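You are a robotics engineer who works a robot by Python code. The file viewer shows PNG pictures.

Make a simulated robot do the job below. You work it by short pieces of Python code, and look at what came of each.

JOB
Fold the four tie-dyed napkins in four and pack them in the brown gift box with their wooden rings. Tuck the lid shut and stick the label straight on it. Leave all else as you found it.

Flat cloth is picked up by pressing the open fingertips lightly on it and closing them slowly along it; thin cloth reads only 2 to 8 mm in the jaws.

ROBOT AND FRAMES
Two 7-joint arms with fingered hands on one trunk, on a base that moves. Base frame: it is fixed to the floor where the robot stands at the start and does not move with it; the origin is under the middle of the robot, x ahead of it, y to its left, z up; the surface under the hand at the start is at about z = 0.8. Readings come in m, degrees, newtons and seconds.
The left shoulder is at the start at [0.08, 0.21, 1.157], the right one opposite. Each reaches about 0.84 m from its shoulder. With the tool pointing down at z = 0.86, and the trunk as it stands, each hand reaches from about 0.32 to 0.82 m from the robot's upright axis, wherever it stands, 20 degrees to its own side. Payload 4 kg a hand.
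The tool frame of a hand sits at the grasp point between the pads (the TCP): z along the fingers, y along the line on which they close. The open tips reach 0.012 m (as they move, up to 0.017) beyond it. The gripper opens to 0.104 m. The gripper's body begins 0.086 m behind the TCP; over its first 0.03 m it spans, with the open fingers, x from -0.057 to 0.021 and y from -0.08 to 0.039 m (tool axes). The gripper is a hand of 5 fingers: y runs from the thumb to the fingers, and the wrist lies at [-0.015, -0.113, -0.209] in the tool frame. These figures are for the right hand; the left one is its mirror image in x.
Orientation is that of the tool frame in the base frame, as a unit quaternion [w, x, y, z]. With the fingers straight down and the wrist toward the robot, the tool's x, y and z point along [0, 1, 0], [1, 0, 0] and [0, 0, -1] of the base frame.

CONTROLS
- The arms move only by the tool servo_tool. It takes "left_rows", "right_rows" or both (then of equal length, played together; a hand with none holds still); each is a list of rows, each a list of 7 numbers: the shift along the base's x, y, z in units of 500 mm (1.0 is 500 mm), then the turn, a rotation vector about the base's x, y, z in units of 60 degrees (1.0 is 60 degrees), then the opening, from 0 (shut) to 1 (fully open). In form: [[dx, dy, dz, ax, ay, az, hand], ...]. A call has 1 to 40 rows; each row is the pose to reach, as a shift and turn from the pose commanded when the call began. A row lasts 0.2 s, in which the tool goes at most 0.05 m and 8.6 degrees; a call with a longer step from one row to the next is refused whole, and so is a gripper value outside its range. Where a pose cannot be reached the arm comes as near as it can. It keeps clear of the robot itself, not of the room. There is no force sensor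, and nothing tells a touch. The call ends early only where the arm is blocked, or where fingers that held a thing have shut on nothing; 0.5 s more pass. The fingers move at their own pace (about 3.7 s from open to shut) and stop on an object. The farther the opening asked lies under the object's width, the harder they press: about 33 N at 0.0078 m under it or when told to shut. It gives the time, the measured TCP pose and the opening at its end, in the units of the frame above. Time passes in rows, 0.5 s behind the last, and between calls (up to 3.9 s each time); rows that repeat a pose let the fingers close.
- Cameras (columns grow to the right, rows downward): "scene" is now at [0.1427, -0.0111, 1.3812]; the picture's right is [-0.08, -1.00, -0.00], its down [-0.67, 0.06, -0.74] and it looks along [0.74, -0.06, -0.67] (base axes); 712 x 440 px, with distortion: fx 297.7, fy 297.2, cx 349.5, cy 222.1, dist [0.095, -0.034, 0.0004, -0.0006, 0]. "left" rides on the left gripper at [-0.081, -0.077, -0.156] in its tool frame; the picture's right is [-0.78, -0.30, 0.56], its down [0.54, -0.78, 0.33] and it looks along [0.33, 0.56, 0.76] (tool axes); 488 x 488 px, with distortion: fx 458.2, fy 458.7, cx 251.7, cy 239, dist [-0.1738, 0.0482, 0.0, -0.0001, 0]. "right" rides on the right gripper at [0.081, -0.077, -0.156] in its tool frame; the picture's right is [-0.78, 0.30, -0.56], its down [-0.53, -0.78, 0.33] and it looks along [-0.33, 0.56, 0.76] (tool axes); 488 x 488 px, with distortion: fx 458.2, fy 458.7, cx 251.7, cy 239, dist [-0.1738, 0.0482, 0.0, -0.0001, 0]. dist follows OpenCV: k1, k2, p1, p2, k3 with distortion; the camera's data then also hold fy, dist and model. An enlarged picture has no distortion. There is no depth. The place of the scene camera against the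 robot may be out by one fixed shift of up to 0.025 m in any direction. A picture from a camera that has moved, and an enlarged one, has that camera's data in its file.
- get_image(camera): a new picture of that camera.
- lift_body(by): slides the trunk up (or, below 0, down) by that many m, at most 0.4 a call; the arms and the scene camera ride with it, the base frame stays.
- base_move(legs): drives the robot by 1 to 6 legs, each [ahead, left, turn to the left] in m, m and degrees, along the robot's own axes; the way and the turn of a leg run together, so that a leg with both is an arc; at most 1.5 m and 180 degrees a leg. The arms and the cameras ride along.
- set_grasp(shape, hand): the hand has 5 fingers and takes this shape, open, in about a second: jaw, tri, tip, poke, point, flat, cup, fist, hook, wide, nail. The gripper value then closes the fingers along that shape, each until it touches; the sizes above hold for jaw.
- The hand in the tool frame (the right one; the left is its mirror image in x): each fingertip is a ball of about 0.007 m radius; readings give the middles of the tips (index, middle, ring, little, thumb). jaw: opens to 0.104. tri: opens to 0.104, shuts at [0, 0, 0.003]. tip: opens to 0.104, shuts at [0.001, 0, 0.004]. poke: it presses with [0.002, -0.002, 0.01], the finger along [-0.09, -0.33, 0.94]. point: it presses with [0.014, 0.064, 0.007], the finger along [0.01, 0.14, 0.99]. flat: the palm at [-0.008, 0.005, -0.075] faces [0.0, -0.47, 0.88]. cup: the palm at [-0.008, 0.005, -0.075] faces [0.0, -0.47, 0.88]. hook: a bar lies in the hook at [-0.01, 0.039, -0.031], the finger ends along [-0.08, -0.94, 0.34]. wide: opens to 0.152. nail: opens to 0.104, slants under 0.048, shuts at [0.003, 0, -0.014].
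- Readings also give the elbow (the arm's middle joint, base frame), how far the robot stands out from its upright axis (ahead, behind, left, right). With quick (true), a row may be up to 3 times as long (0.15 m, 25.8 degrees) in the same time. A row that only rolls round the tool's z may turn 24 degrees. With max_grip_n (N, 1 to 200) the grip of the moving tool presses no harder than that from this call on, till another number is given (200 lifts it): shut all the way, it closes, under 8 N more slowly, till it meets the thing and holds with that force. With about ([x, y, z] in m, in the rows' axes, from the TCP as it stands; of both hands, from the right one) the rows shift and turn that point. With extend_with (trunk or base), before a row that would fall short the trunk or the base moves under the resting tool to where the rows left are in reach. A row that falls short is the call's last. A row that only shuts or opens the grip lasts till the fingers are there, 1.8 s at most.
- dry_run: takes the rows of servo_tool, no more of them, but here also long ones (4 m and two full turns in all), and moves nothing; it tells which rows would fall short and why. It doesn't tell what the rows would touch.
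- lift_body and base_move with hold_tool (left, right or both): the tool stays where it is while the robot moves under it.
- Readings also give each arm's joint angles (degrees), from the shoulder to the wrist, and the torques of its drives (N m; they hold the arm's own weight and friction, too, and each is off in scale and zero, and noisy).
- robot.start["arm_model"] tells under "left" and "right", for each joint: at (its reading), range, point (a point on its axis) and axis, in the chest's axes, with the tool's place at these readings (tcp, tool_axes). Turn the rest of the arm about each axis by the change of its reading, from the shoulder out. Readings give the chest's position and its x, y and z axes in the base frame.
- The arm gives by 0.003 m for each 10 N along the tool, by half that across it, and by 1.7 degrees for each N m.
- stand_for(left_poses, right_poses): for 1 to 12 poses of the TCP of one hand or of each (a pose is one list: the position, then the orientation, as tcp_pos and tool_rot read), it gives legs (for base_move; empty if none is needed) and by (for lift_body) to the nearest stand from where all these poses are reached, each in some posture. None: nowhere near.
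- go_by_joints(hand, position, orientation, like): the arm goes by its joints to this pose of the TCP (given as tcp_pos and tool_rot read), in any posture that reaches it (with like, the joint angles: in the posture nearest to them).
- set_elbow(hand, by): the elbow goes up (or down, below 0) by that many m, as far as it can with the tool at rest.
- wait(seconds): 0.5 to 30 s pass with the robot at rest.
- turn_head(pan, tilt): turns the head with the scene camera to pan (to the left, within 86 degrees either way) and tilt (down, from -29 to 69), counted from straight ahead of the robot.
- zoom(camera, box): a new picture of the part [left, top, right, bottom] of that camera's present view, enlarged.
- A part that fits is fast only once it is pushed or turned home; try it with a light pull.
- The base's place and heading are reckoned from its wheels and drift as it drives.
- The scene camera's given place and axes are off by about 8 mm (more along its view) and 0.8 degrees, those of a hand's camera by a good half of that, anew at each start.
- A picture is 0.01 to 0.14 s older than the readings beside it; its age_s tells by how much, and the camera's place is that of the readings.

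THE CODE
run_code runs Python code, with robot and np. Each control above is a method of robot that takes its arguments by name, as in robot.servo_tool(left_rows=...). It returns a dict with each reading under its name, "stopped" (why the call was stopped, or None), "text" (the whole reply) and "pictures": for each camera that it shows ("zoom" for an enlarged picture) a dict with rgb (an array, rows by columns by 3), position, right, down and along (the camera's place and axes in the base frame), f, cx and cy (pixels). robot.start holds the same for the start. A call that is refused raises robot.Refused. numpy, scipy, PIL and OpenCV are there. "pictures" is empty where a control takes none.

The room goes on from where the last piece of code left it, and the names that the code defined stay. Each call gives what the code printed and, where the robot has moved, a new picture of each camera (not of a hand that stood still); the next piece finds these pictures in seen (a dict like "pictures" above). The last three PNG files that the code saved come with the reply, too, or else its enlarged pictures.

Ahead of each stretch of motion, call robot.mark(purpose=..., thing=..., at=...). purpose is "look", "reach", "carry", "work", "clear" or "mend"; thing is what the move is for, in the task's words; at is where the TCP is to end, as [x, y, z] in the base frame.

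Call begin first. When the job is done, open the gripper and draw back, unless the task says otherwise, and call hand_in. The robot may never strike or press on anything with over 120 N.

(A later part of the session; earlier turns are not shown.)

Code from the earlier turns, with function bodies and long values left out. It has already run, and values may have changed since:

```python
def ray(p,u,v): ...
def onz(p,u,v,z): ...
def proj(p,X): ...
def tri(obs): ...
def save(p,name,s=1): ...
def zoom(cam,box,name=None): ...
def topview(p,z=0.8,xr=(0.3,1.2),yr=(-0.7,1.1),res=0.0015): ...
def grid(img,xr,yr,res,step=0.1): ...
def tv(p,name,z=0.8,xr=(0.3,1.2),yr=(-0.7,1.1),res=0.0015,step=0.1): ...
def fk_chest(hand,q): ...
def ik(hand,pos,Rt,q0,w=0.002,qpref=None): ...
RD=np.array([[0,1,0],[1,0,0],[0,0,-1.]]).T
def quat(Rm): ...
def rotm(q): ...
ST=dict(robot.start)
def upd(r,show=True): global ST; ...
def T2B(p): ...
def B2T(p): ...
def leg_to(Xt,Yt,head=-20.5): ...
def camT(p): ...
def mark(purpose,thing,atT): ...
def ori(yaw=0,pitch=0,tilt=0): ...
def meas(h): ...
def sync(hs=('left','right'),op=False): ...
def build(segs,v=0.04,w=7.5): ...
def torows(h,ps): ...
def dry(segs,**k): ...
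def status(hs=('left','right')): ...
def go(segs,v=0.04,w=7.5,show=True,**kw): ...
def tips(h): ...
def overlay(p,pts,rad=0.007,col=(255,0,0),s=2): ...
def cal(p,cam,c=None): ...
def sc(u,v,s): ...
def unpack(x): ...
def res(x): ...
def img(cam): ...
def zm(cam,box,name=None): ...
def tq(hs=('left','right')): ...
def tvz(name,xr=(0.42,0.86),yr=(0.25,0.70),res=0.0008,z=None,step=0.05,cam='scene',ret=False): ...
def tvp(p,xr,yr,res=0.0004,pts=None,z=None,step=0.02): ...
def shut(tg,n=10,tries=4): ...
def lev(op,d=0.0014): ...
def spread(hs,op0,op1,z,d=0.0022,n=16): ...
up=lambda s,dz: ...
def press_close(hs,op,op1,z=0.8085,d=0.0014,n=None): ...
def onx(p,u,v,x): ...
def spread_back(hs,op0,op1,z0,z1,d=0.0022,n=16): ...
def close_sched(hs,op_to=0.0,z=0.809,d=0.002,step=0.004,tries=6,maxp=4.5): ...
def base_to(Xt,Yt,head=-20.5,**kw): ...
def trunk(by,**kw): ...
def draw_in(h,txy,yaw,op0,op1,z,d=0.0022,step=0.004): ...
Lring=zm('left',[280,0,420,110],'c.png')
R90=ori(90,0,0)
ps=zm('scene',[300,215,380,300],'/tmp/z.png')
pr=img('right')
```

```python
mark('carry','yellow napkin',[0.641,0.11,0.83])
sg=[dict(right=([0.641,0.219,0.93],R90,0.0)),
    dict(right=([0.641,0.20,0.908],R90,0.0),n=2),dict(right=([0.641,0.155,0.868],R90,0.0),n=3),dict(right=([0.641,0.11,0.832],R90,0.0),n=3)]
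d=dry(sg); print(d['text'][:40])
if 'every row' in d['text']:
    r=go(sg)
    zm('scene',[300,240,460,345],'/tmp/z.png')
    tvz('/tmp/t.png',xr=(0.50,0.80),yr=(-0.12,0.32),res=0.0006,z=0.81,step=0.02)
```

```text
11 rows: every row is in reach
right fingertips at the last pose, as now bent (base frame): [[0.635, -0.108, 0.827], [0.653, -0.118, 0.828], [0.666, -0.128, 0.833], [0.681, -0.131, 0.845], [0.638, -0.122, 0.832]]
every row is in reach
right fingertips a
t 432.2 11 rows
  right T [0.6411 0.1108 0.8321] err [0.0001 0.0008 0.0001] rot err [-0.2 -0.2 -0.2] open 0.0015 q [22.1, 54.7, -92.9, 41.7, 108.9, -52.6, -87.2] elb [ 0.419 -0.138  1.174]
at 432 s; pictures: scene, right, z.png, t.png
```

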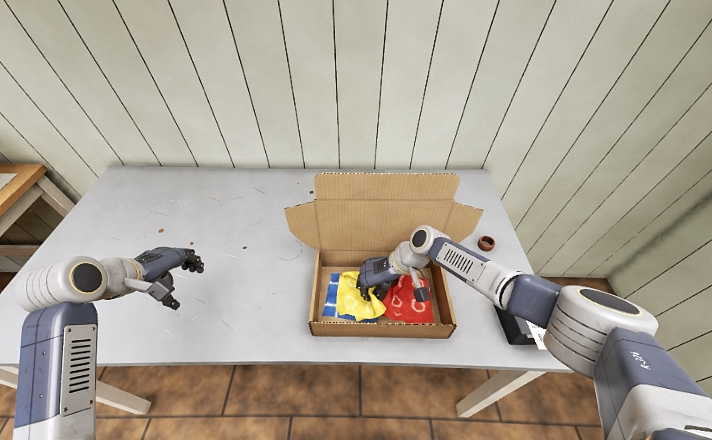

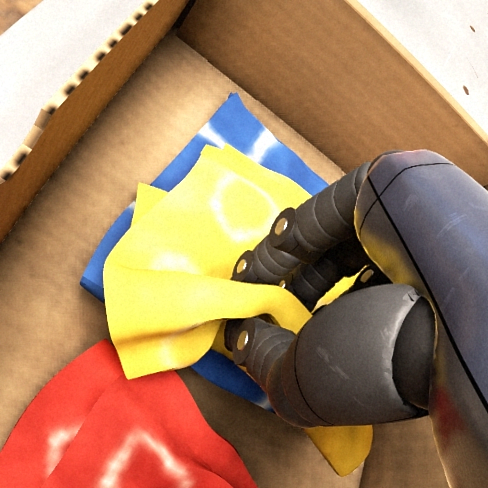

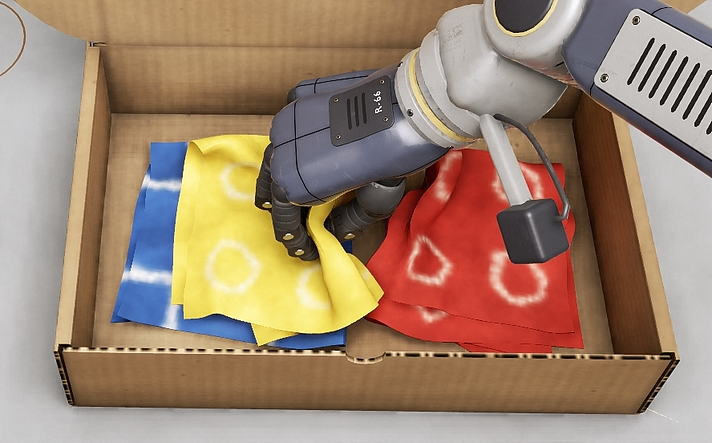

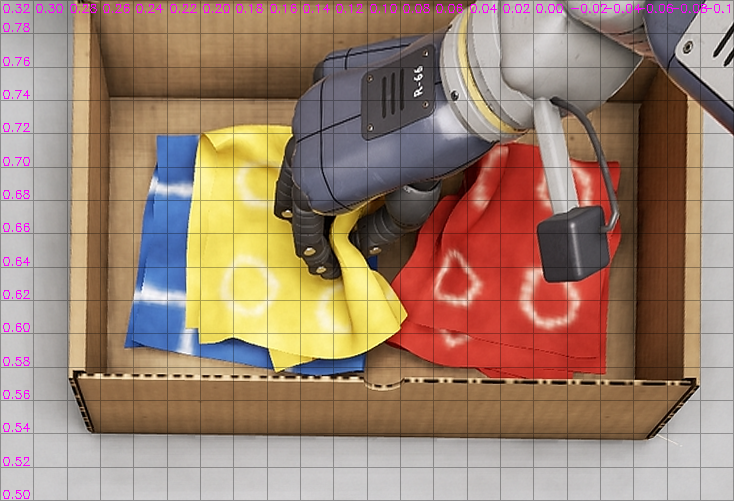

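```python
zm('scene',[325,265,400,325],'/tmp/z.png')
zm('right',[70,110,330,390],'/tmp/z2.png')
```

```text
at 432 s; pictures: z.png, z2.png
```

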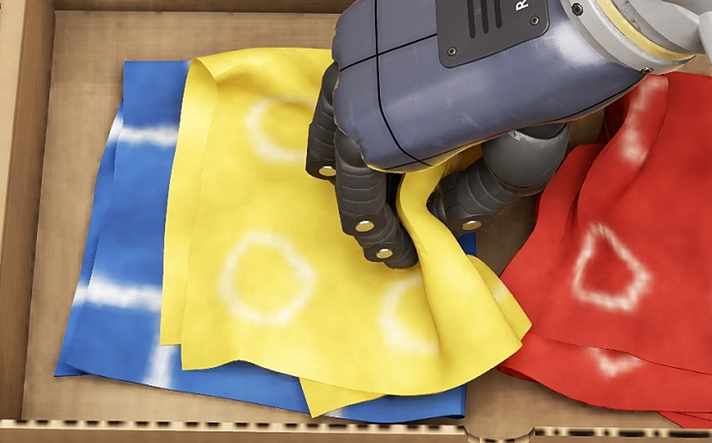

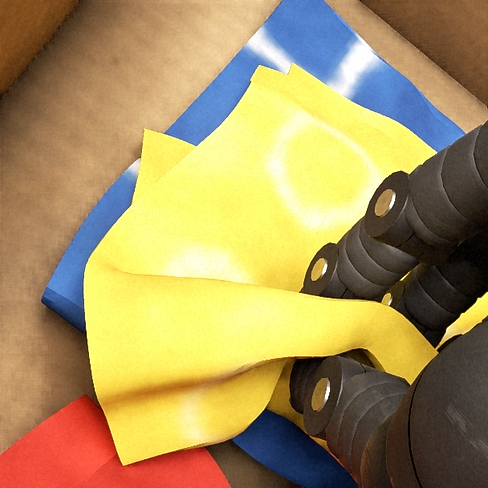

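```python
mark('mend','yellow napkin',[0.641,0.23,0.95])
sg=[dict(right=([0.641,0.14,0.90],R90,0.0),n=3),dict(right=([0.641,0.19,0.955],R90,0.0),n=3),dict(right=([0.641,0.23,0.95],R90,0.0),n=2)]
r=go(sg)
ps=zm('scene',[300,235,400,320],'/tmp/z.png')
pr=img('right')
```

```text
t 434.3 8 rows
  right T [0.6417 0.2311 0.9509] err [0.0007 0.0011 0.0009] rot err [-0.3 -0.1 -0.2] open 0.0015 q [12.5, 68.6, -94.9, 56.1, 106.4, -50.3, -58.7] elb [ 0.468 -0.107  1.238]
at 435 s; pictures: scene, right, z.png
```

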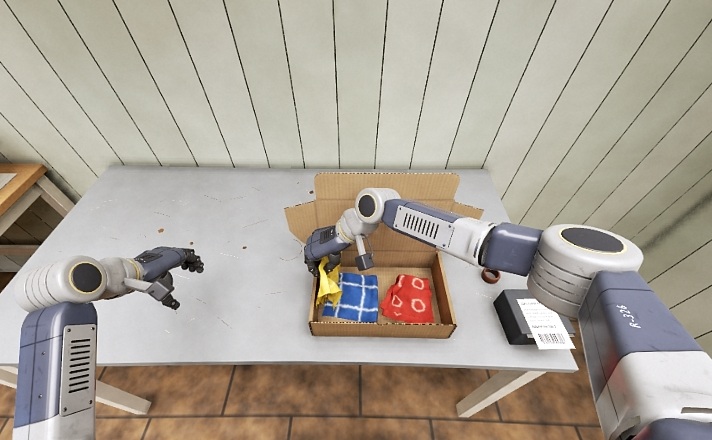

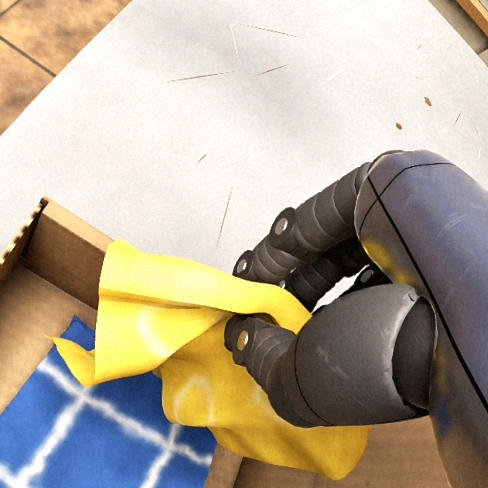

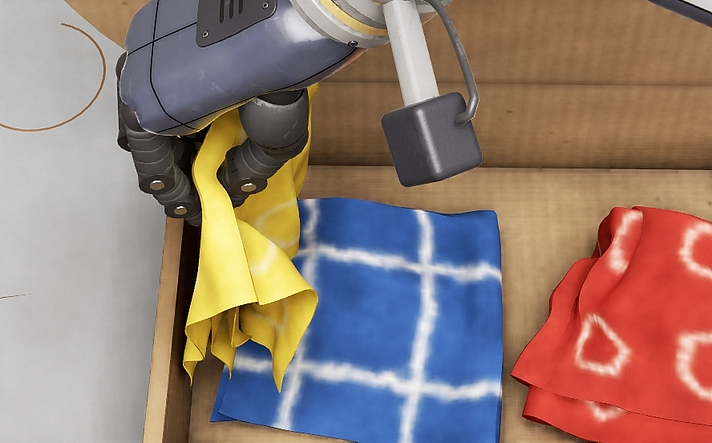

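```python
for a,b in [((280,392),(47,336)),((317,295),(88,386)),((258,305),(99,290))]:
    print(tri([(ps,)+a,(pr,)+b]))
```

```text
(array([0.5821, 0.2096, 0.8674]), [0.0017, 0.0017])
(array([0.5996, 0.1897, 0.9282]), [0.0003, 0.0003])
(array([0.5828, 0.2149, 0.9526]), [0.0005, 0.0005])
at 435 s; pictures: none, as the robot has not moved
```

```python
mark('carry','yellow napkin',[0.641,0.105,0.83])
P=[(0.231,0.925),(0.226,0.909),(0.195,0.906),(0.16,0.895),(0.13,0.871),(0.11,0.843),(0.104,0.83)]
sg=[dict(right=([0.641,y,z],R90,0.0),n=2 if i<6 else 1) for i,(y,z) in enumerate(P)]
r=go(sg)
zm('scene',[325,265,400,325],'/tmp/z.png')
zm('right',[70,110,330,390],'/tmp/z2.png')
tvz('/tmp/t.png',xr=(0.50,0.80),yr=(-0.12,0.32),res=0.0006,z=0.81,step=0.02)
```

```text
t 437.6 13 rows
  right T [0.6413 0.1048 0.8304] err [0.0003 0.0008 0.0004] rot err [-0.1 -0.1 -0.1] open 0.0015 q [22.7, 54.4, -92.5, 41.2, 108.8, -53.2, -88.2] elb [ 0.416 -0.14   1.173]
at 438 s; pictures: scene, right, z.png, z2.png, t.png
```

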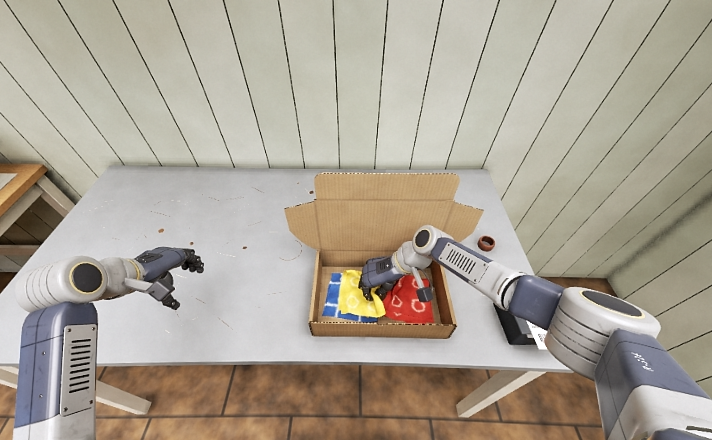

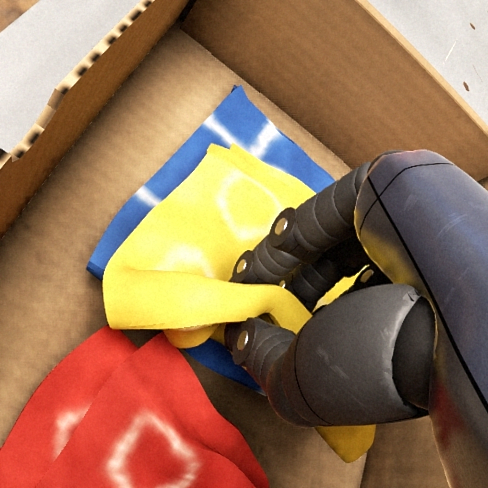

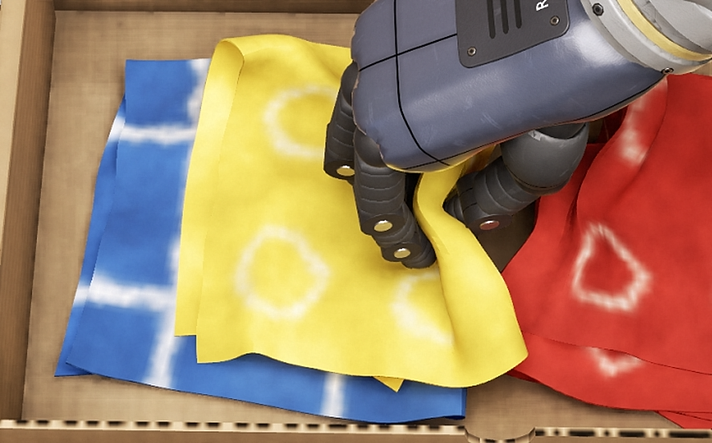

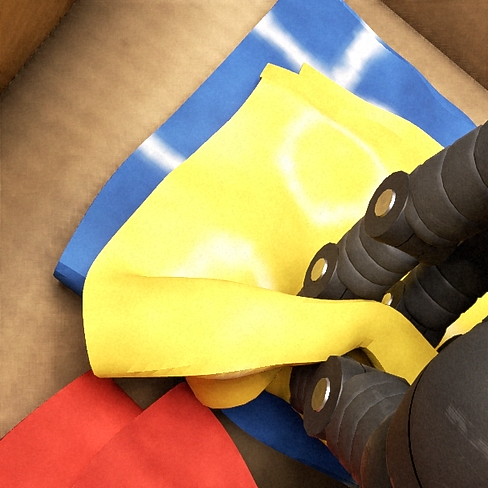

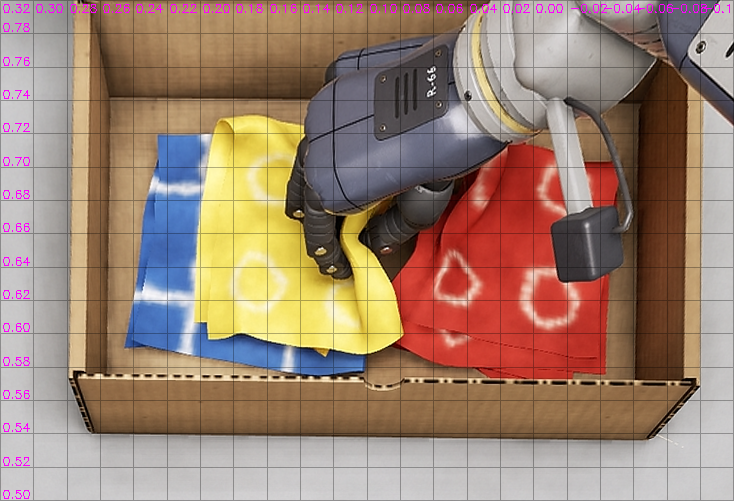

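```python
mark('mend','yellow napkin',[0.641,0.095,0.955])
sg=[dict(right=([0.641,0.108,0.90],R90,0.0),n=3),dict(right=([0.641,0.095,0.96],R90,0.0),n=3)]
r=go(sg)
ps=zm('scene',[335,235,435,320],'/tmp/z.png')
pr=img('right')
```

```text
t 439.2 6 rows
  right T [0.6412 0.0953 0.9612] err [0.0002 0.0003 0.0012] rot err [-0.2 -0.2 -0.2] open 0.0015 q [33.5, 68.5, -95.6, 64.6, 107.7, -58.4, -69.8] elb [ 0.421 -0.198  1.238]
at 439 s; pictures: scene, right, z.png
```

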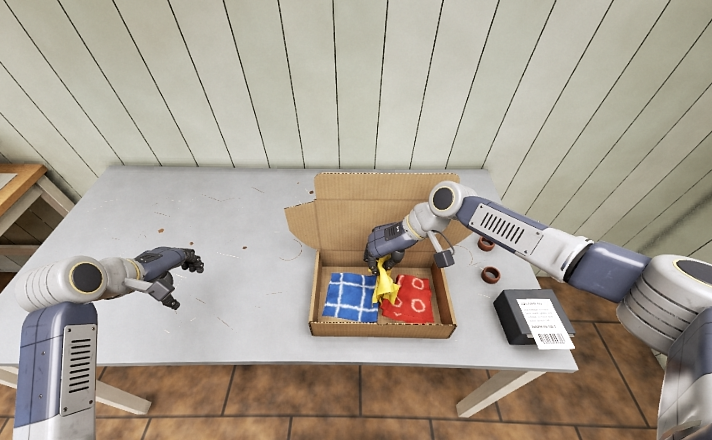

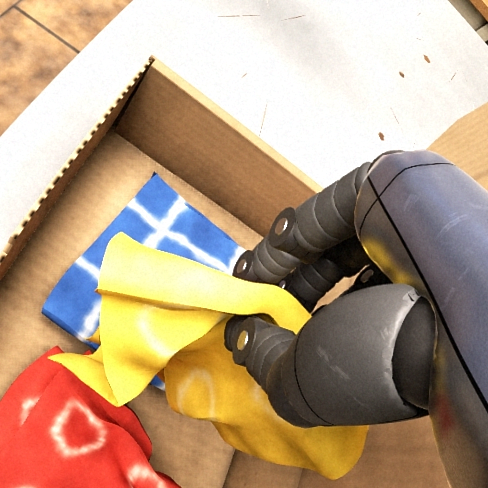

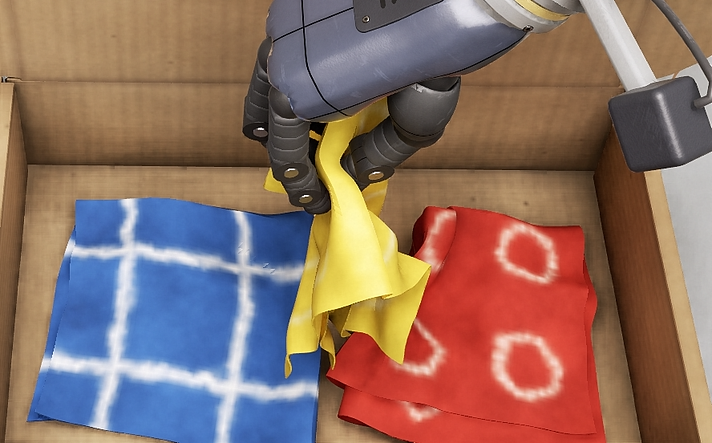

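```python
mark('carry','yellow napkin',[0.641,0.213,0.83])
P=[(0.09,0.925,0),(0.094,0.906,0),(0.128,0.902,-2),(0.165,0.891,-4),(0.194,0.868,-6),(0.21,0.842,-8),(0.214,0.83,-8)]
sg=[dict(right=([0.641,y,z],ori(90,p,0),0.0),n=2 if i<6 else 1) for i,(y,z,p) in enumerate(P)]
d=dry(sg); print(d['text'][:40])
if 'every row' in d['text']:
    r=go(sg)
    zm('scene',[310,262,395,325],'/tmp/z.png')
    tvz('/tmp/t.png',xr=(0.50,0.80),yr=(-0.12,0.32),res=0.0006,z=0.81,step=0.02)
```

```text
13 rows: every row is in reach
right fingertips at the last pose, as now bent (base frame): [[0.672, -0.01, 0.827], [0.69, -0.02, 0.828], [0.703, -0.03, 0.831], [0.717, -0.035, 0.843], [0.674, -0.024, 0.83]]
every row is in reach
right fingertips a
t 442.5 13 rows
  right T [0.6407 0.2154 0.83  ] err [-0.0003  0.0014  0.    ] rot err [-0.3 -0.1  0.1] open 0.0013 q [6.8, 51.8, -83.2, 31.9, 115.6, -49.6, -92.1] elb [ 0.429 -0.074  1.158]
at 443 s; pictures: scene, right, z.png, t.png
```

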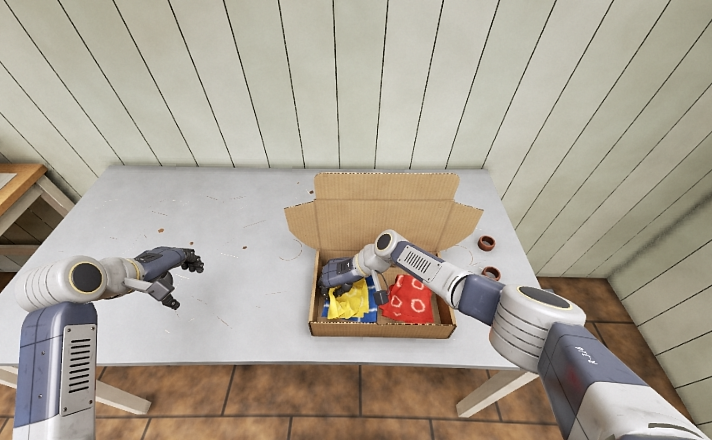

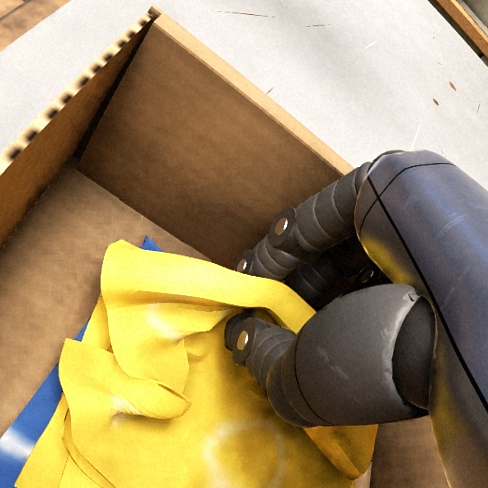

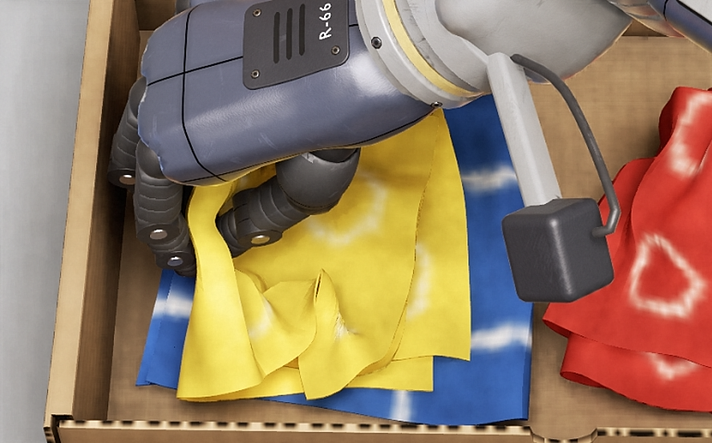

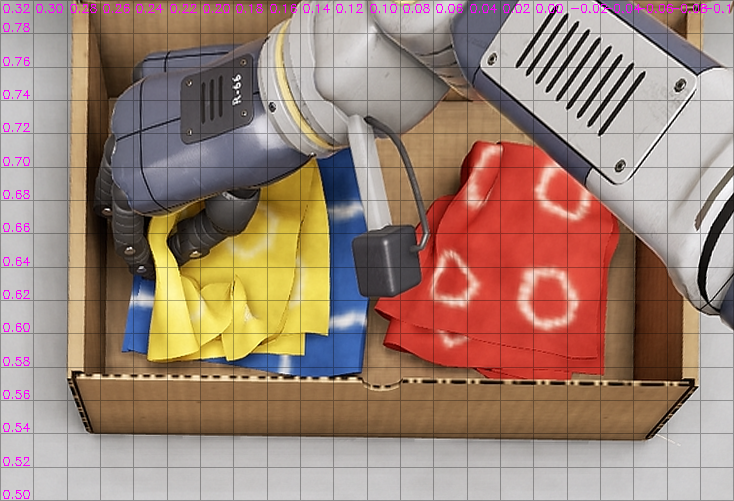

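```python
mark('clear','yellow napkin',[0.641,0.19,0.86])
sg=[dict(right=([0.641,0.216,0.823],ori(90,-5,0),0.0),n=1)]
for k in range(1,11):
    op=0.0055*k
    sg.append(dict(right=([0.641,0.216-op/2,0.823],ori(90,-5+0.3*k,0),op),n=1))
r=go(sg)
print(tips('right'))
r=go([dict(right=([0.641,0.186,0.86],ori(90,-2,0),0.056),n=2)])
zm('scene',[310,262,395,325],'/tmp/z.png')
tvp(img('right'),(0.56,0.73),(0.09,0.26),res=0.0003,z=0.812).save('/tmp/t.png') if hasattr(tvp(img('right'),(0.56,0.73),(0.09,0.26)),'save') else print('arr')
```

```text
t 445.2 11 rows
  right T [0.6416 0.1896 0.8239] err [0.0006 0.0011 0.0009] rot err [ 0.1 -0.2  0.1] open 0.0536 q [9.0, 53.0, -86.9, 34.2, 110.4, -49.3, -86.5] elb [ 0.432 -0.084  1.165]
[[0.6359 0.2242 0.8208]
 [0.6522 0.2243 0.8212]
 [0.6694 0.2243 0.8252]
 [0.6847 0.2265 0.8375]
 [0.6413 0.1545 0.8199]]
t 445.9 2 rows
  right T [0.6409 0.1862 0.8608] err [-0.0001  0.0002  0.0008] rot err [ 0.1 -0.2  0.1] open 0.0536 q [14.6, 56.9, -91.8, 44.2, 109.2, -49.2, -78.9] elb [ 0.437 -0.11   1.183]
arr
at 446 s; pictures: scene, right, z.png
```

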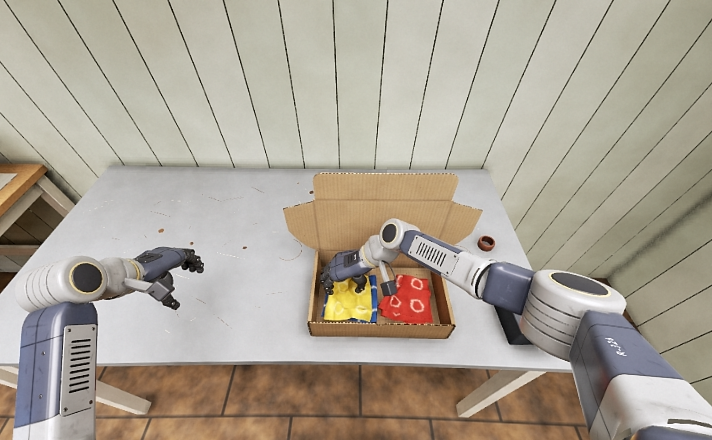

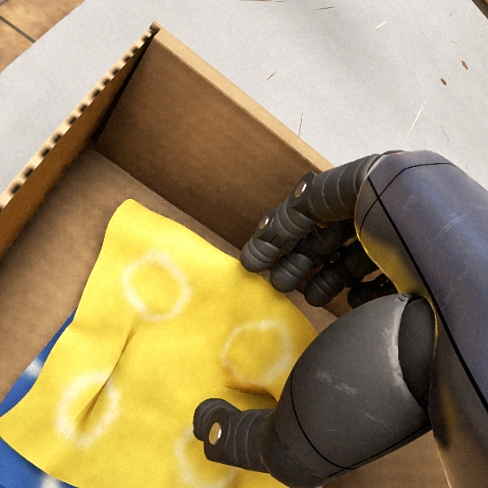

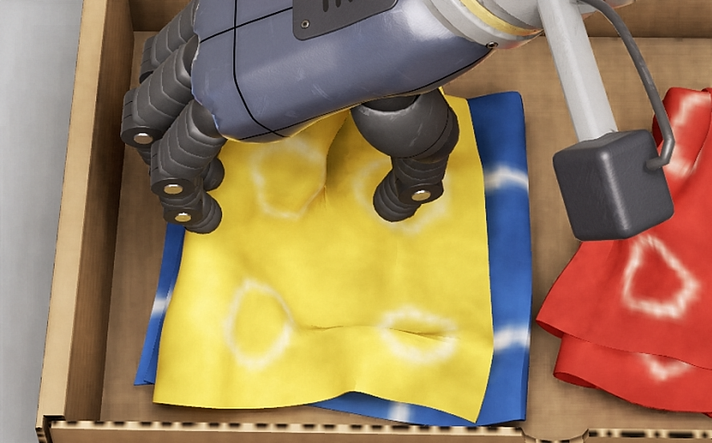

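```python
zm('scene',[375,265,440,330],'/tmp/z.png')
tvz('/tmp/t.png',xr=(0.54,0.76),yr=(-0.08,0.28),res=0.0005,z=0.81,step=0.02)
```

```text
at 446 s; pictures: z.png, t.png
```

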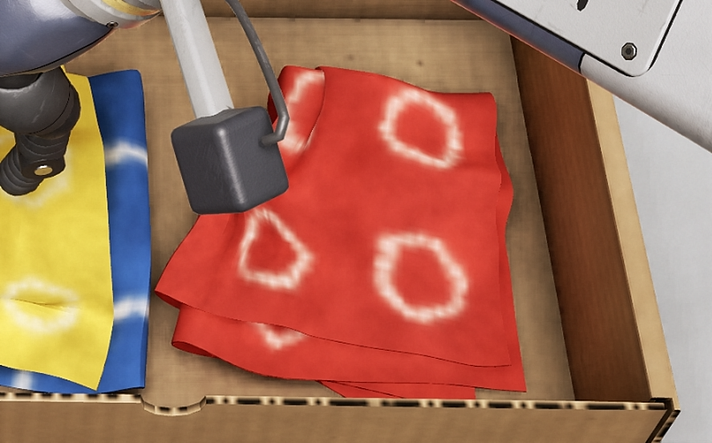

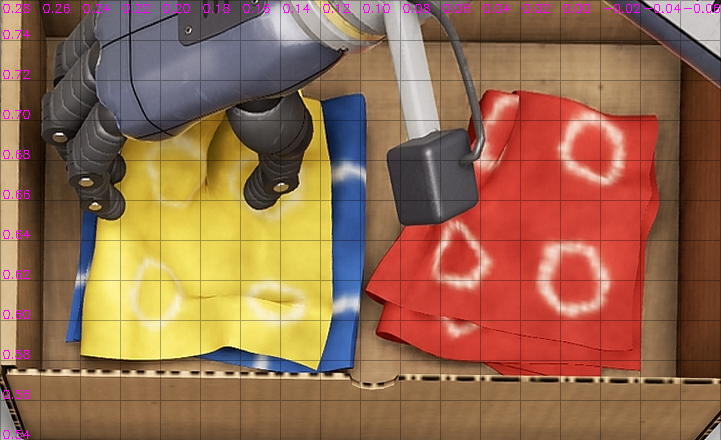

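```python
hs={'right':([0.641,0.005],72)}
sp=spread(hs,0.04,0.078,0.8145,d=0.0018,n=10)
for s in sp[::3]: print(np.round(s['right'][0],4),round(s['right'][2],4))
yv=np.array([np.cos(np.radians(72)),np.sin(np.radians(72))])
c=np.array([0.641,0.005])+yv*(0.02+0.008)
R0=sp[0]['right'][1]
pre=[dict(right=([0.645,0.12,0.875],ori(84,0,0),0.046),n=2),dict(right=([c[0],c[1],0.85],R0,0.04),n=3)]
d=dry(pre+[dict(right=([c[0],c[1],0.8145],R0,0.04))]+sp); print(d['text'][:60])
if 'every row' in d['text']:
    mark('reach','red napkin',[c[0],c[1],0.8145])
    r=go(pre)
    print(tips('right'))
    pr=img('right')
    T=tips('right').copy(); T[:,2]=0.818
    im=tvp(pr,(0.57,0.74),(-0.06,0.12),res=0.0003,z=0.818,pts=T)
    from PIL import Image
    Image.fromarray(im).save('/tmp/t.png')
```

```text
[0.6493 0.0307 0.8145] 0.04
[0.6511 0.0361 0.8145] 0.0514
[0.6529 0.0415 0.8145] 0.0628
[0.6546 0.0469 0.8145] 0.0742
17 rows: every row is in reach
right fingertips at the last pose, as now bent (base frame): [[0.648, -0.152, 0.812], [0.661, -0.163, 0.812], [0.675, -0.173, 0.816], [0.687, -0.181, 0.828], [0.609, -0.21, 0.811]]
every row is in reach
right fingertips at the last pose, as 
t 447.4 5 rows
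  right T [0.6493 0.0321 0.8501] err [-0.0004  0.0005  0.0001] rot err [-0.1  0.2  0.1] open 0.0395 q [40.5, 55.1, -97.3, 53.5, 106.0, -46.4, -75.7] elb [ 0.374 -0.203  1.176]
[[0.6522 0.0602 0.8471]
 [0.6687 0.0553 0.8464]
 [0.6849 0.0506 0.8504]
 [0.6997 0.0473 0.8634]
 [0.6405 0.0048 0.846 ]]
at 447 s; pictures: scene, right, t.png
```

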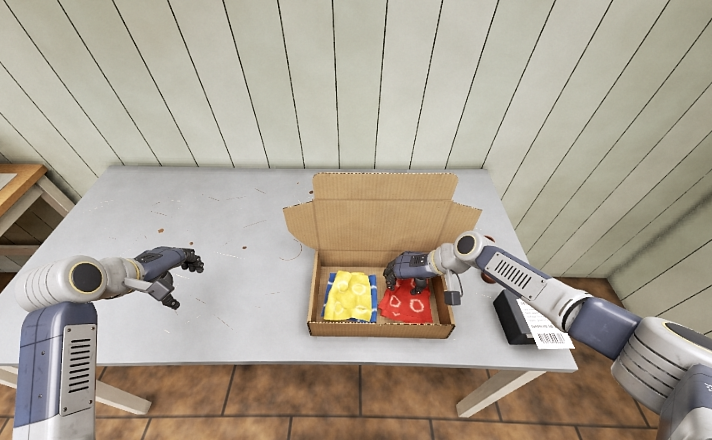

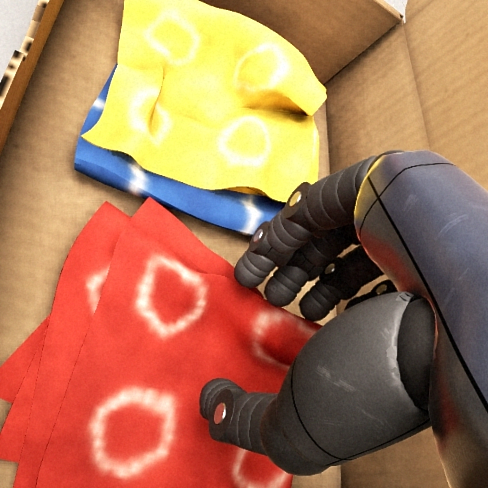

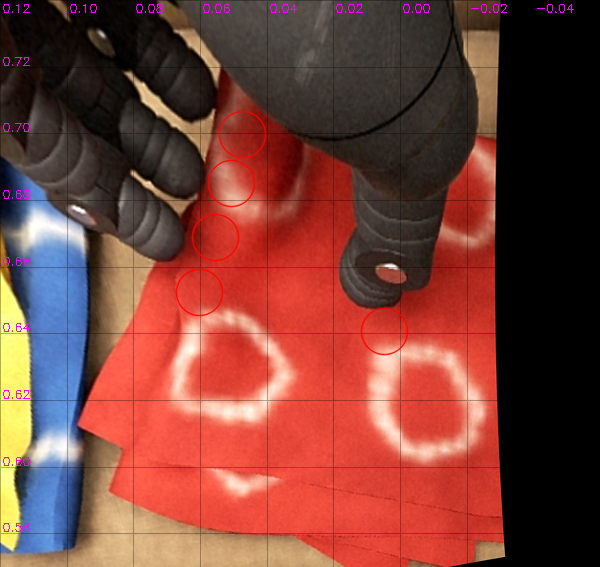

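```python
hs={'right':([0.652,-0.002],74)}
sp=spread(hs,0.04,0.082,0.8155,d=0.001,n=10)
p0=sp[0]['right'][0]; R0=sp[0]['right'][1]
mark('work','red napkin',list(sp[-1]['right'][0]))
r=go([dict(right=([p0[0],p0[1],0.83],R0,0.04),n=2),dict(right=([p0[0],p0[1],0.8155],R0,0.04),n=3)]+sp[1:])
print(tips('right'))
zm('scene',[370,255,445,330],'/tmp/z.png')
```

```text
t 450.8 15 rows
  right T [0.6656 0.0447 0.8167] err [0.0004 0.0006 0.0012] rot err [-0.3  0.1  0. ] open 0.084 q [29.8, 53.2, -93.3, 39.5, 110.5, -47.2, -83.9] elb [ 0.398 -0.164  1.167]
[[ 0.6731  0.0928  0.813 ]
 [ 0.6903  0.0876  0.8125]
 [ 0.7053  0.0835  0.8171]
 [ 0.7201  0.0779  0.831 ]
 [ 0.6507 -0.006   0.8135]]
at 451 s; pictures: scene, right, z.png
```

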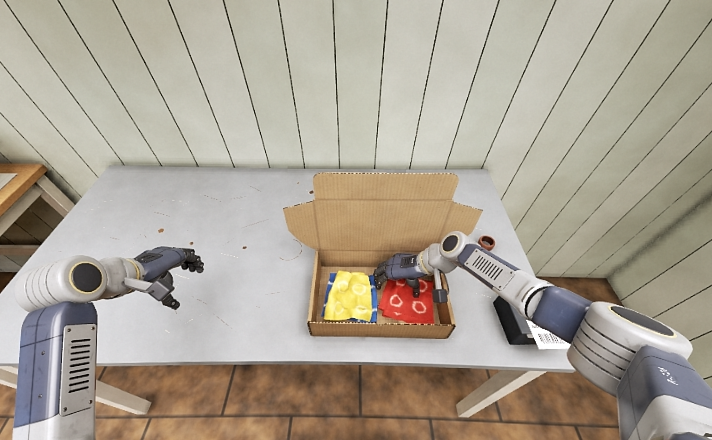

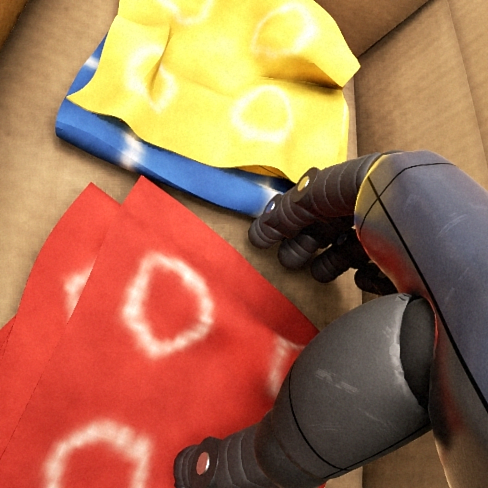

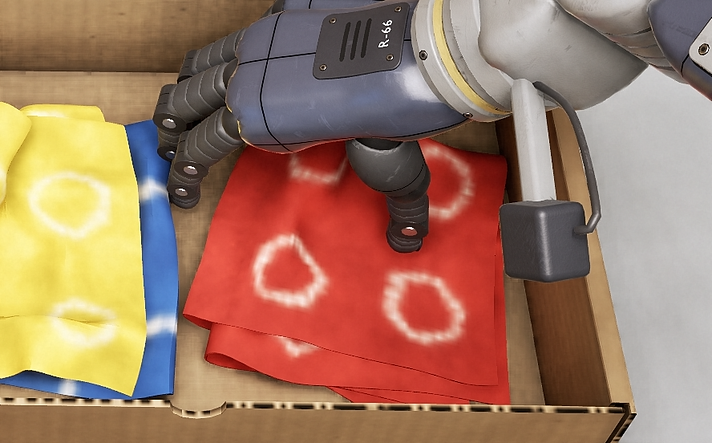

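```python
mark('clear','red napkin',[0.50,-0.05,1.0])
sg=[dict(right=([0.66,0.042,0.87],ori(74,0,0),0.075),n=2),dict(right=([0.62,0.02,0.96],ori(60,0,0),0.07)),dict(right=([0.47,-0.08,1.02],ori(15,0,0),0.07))]
d=dry(sg); print(d['text'][:60])
if 'every row' in d['text']:
    r=go(sg)
    tvz('/tmp/t.png',xr=(0.52,0.78),yr=(-0.09,0.29),res=0.0005,z=0.81,step=0.02)
    print(type(Lring), Lring.keys() if hasattr(Lring,'keys') else None)
    Image.fromarray(Lring['rgb']).save('/tmp/L.png')
```

```text
11 rows: every row is in reach
right fingertips at the last pose, as now bent (base frame): [[0.461, -0.237, 1.016], [0.459, -0.254, 1.016], [0.458, -0.271, 1.02], [0.455, -0.286, 1.034], [0.36, -0.234, 1.019]]
every row is in reach
right fingertips at the last pose, as 
t 454.2 11 rows
  right T [ 0.4686 -0.0798  1.0207] err [-0.0014  0.0002  0.0007] rot err [0.  0.  0.2] open 0.0682 q [100.2, 74.2, -117.6, 129.2, 43.0, -46.0, 28.5] elb [ 0.13  -0.31   1.273]
<class 'dict'> dict_keys(['position', 'right', 'down', 'along', 'f', 'cx', 'cy', 'age_s', 'rgb', 'raw'])
at 454 s; pictures: scene, right, t.png, L.png
```

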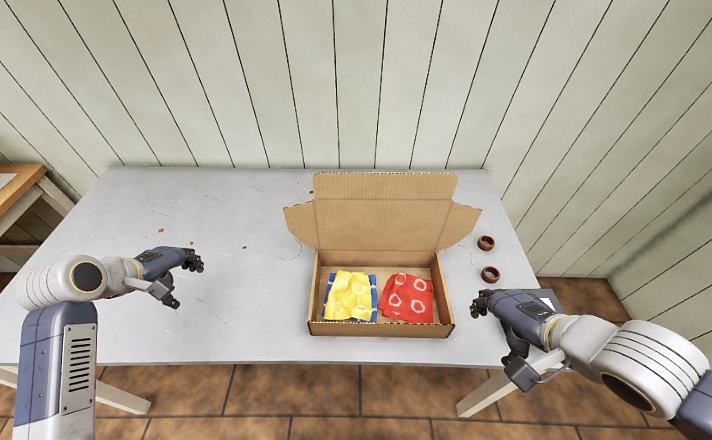

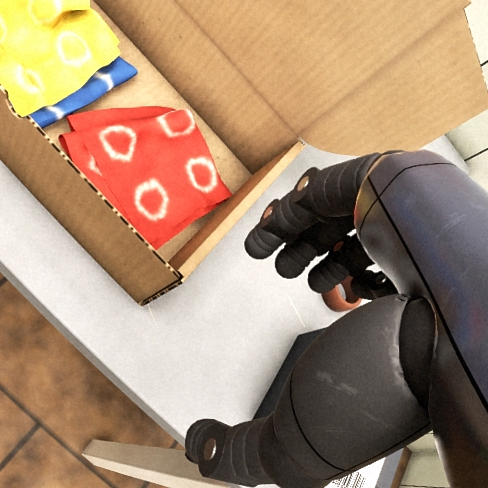

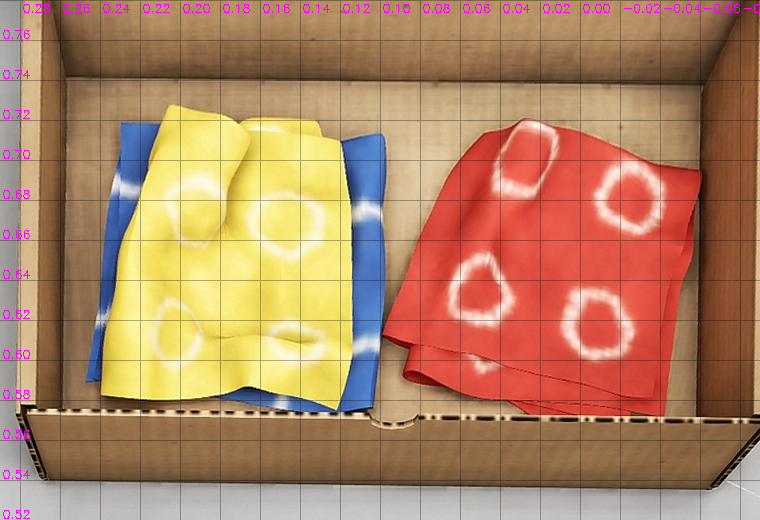

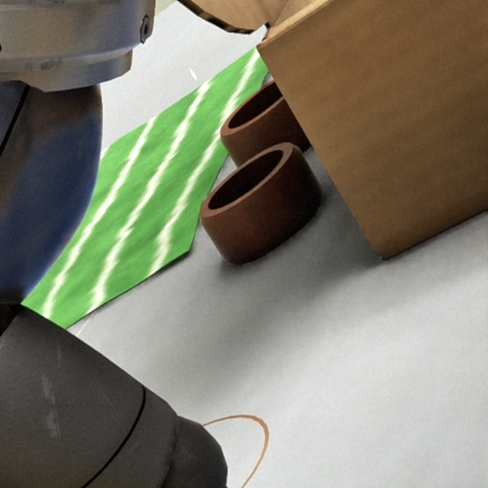

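```python
print('box corner',onz(Lring,385,261,0.8012),'green corner',onz(Lring,189,252,0.802))
for z in (0.826,0.83):
    print(z,'ring1 top',onz(Lring,247,178,z),[np.round(onz(Lring,u,v,z),3) for u,v in [(201,212),(293,144)]],'ring2',onz(Lring,221,134,z))
print('ring1 bottom',onz(Lring,238,266,0.8012),onz(Lring,322,200,0.8012))
print(Lring['position'])
pz=zm('scene',[465,228,512,290],'/tmp/z.png')
```

```text
box corner [0.7475 0.2668 0.8012] green corner [0.8664 0.1552 0.802 ]
0.826 ring1 top [0.8128 0.1841 0.826 ] [array([0.833, 0.192, 0.826]), array([0.794, 0.176, 0.826])] ring2 [0.8487 0.1075 0.826 ]
0.83 ring1 top [0.8066 0.1974 0.83  ] [array([0.826, 0.205, 0.83 ]), array([0.788, 0.19 , 0.83 ])] ring2 [0.8416 0.1225 0.83  ]
ring1 bottom [0.8279 0.1996 0.8012] [0.7939 0.1789 0.8012]
[0.5375 0.7662 1.0014]
at 454 s; pictures: z.png
```

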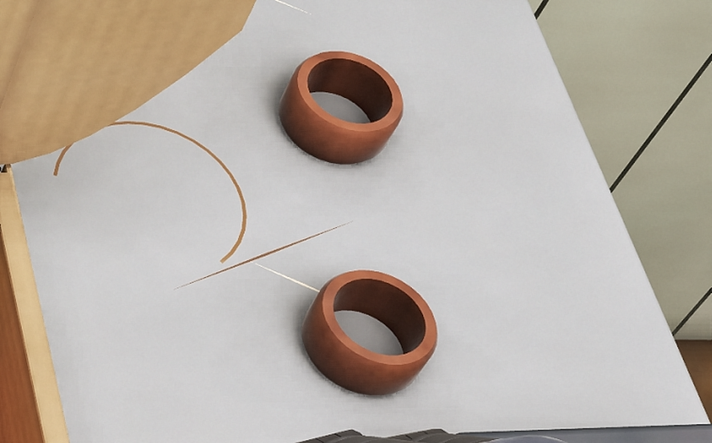

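```python
from scipy.optimize import least_squares
import cv2
def fitc(p,pts,z):
    P=np.array([onz(p,u,v,z)[:2] for u,v in pts])
    f=lambda q:np.hypot(P[:,0]-q[0],P[:,1]-q[1])-q[2]
    s=least_squares(f,[P[:,0].mean(),P[:,1].mean(),0.02]); return np.round(s.x,4)
for z in (0.824,0.826,0.828):
    print(z,'inner top',fitc(pz,[(333,305),(368,279),(425,325),(392,355),(350,340),(405,293)],z))
print('inner bottom',fitc(pz,[(334,313),(355,310),(380,319),(397,336),(403,353)],0.8012))
def ringov(p,c,r,h,name,rgb=None):
    im=(p['rgb'] if rgb is None else rgb).copy()
    for cc in c:
      for z,rr in ((0.8012,r-0.001),(0.8012+h,r-0.001),(0.8012+h/2,r)):
        for a in np.arange(0,360,6):
            u,v=proj(p,[cc[0]+rr*np.cos(np.radians(a)),cc[1]+rr*np.sin(np.radians(a)),z])[:2]
            cv2.circle(im,(int(round(u)),int(round(v))),1,(0,255,0),-1)
    Image.fromarray(im).save(name)
c1=fitc(pz,[(333,305),(368,279),(425,325),(392,355),(350,340),(405,293)],0.826)
c2=fitc(pz,[(308,80),(340,58),(392,98),(362,123),(320,108),(378,73)],0.826)
print(c1,c2)
ringov(pz,[c1,c2],0.0235,0.025,'/tmp/o.png')
ringov(Lring,[(0.813,0.184),(0.828,0.10)],0.0235,0.025,'/tmp/o2.png')
```

```text
0.824 inner top [ 0.7144 -0.2264  0.0175]
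0.826 inner top [ 0.7132 -0.2254  0.0175]
0.828 inner top [ 0.712  -0.2243  0.0174]
inner bottom [ 0.7154 -0.2279  0.016 ]
[ 0.7132 -0.2254  0.0175] [ 0.8249 -0.2466  0.0175]
Traceback (most recent call last):
  File "code131", line 21, in <module>
    ringov(pz,[c1,c2],0.0235,0.025,'/tmp/o.png')
    ~~~~~~^^^^^^^^^^^^^^^^^^^^^^^^^^^^^^^^^^^^^^
  File "code131", line 15, in ringov
    u,v=proj(p,[cc[0]+rr*np.cos(np.radians(a)),cc[1]+rr*np.sin(np.radians(a)),z])[:2]
    ^^^
ValueError: not enough values to unpack (expected 2, got 1)
at 454 s; pictures: none, as the robot has not moved
```

```python
def pj(p,P): return np.array(proj(p,P)).reshape(-1)[:2]
def ringov(p,c,r,h,name,rgb=None):
    im=np.ascontiguousarray((p['rgb'] if rgb is None else rgb).copy())
    for cc in c:
      for z,rr in ((0.8012,r-0.001),(0.8012+h,r-0.001)):
        for a in np.arange(0,360,8):
            u,v=pj(p,[cc[0]+rr*np.cos(np.radians(a)),cc[1]+rr*np.sin(np.radians(a)),z])
            cv2.circle(im,(int(round(u)),int(round(v))),1,(0,255,0),-1)
    Image.fromarray(im).save(name)
ringov(pz,[(0.7144,-0.2264),(0.8262,-0.2477)],0.0235,0.023,'/tmp/o.png')
ringov(Lring,[(0.815,0.178),(0.83,0.095)],0.0235,0.023,'/tmp/o2.png')
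```

```text
at 454 s; pictures: o.png, o2.png
```

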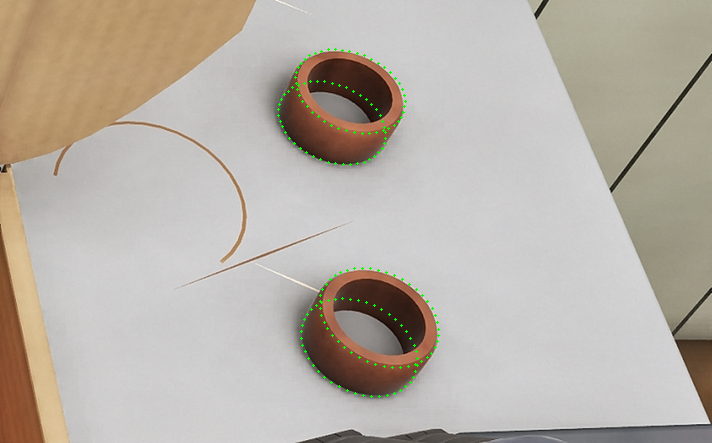

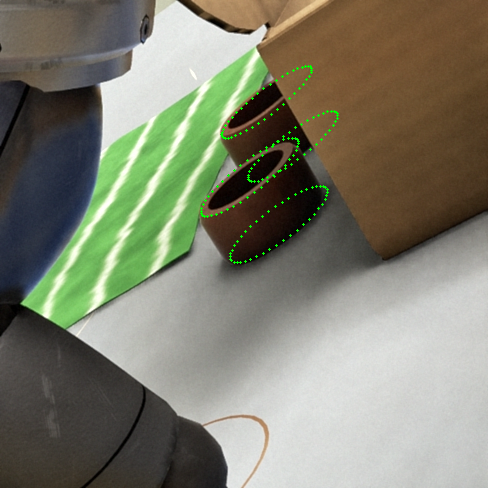

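```python
q=ST['left_joint angles']
o=fk_chest('left',q); print(o)
import dis
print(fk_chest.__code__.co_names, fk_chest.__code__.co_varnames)
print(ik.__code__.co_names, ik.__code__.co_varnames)
print(ori(-90,-20,20))
def poseB(p,R):
    pb=T2B(np.array(p)); return pb
print(T2B, B2T, RD if not callable(RD) else 'RD fn', quat, rotm)
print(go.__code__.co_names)
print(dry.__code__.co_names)
```

```text
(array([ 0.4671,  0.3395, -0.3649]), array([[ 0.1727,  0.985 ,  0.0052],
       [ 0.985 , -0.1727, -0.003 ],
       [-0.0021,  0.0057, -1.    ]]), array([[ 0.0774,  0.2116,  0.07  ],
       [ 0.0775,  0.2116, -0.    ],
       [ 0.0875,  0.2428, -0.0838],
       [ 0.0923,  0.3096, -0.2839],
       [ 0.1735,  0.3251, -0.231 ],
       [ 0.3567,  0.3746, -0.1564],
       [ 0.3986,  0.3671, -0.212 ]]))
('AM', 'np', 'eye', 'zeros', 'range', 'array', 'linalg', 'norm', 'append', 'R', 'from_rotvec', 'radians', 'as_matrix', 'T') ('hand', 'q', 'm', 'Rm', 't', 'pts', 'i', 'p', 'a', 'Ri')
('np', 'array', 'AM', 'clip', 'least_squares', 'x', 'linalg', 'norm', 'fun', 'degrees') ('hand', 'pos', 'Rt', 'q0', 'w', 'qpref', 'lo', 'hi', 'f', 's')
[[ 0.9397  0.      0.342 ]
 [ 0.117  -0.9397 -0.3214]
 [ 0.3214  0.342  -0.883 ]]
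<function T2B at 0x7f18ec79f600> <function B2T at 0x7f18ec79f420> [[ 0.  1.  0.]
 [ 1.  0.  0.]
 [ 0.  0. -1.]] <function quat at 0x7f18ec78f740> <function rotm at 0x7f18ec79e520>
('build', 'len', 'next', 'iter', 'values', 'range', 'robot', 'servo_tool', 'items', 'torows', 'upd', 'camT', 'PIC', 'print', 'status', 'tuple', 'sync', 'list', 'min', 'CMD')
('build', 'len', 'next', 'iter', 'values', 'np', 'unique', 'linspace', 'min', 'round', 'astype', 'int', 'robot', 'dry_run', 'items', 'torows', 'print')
at 454 s; pictures: none, as the robot has not moved
```

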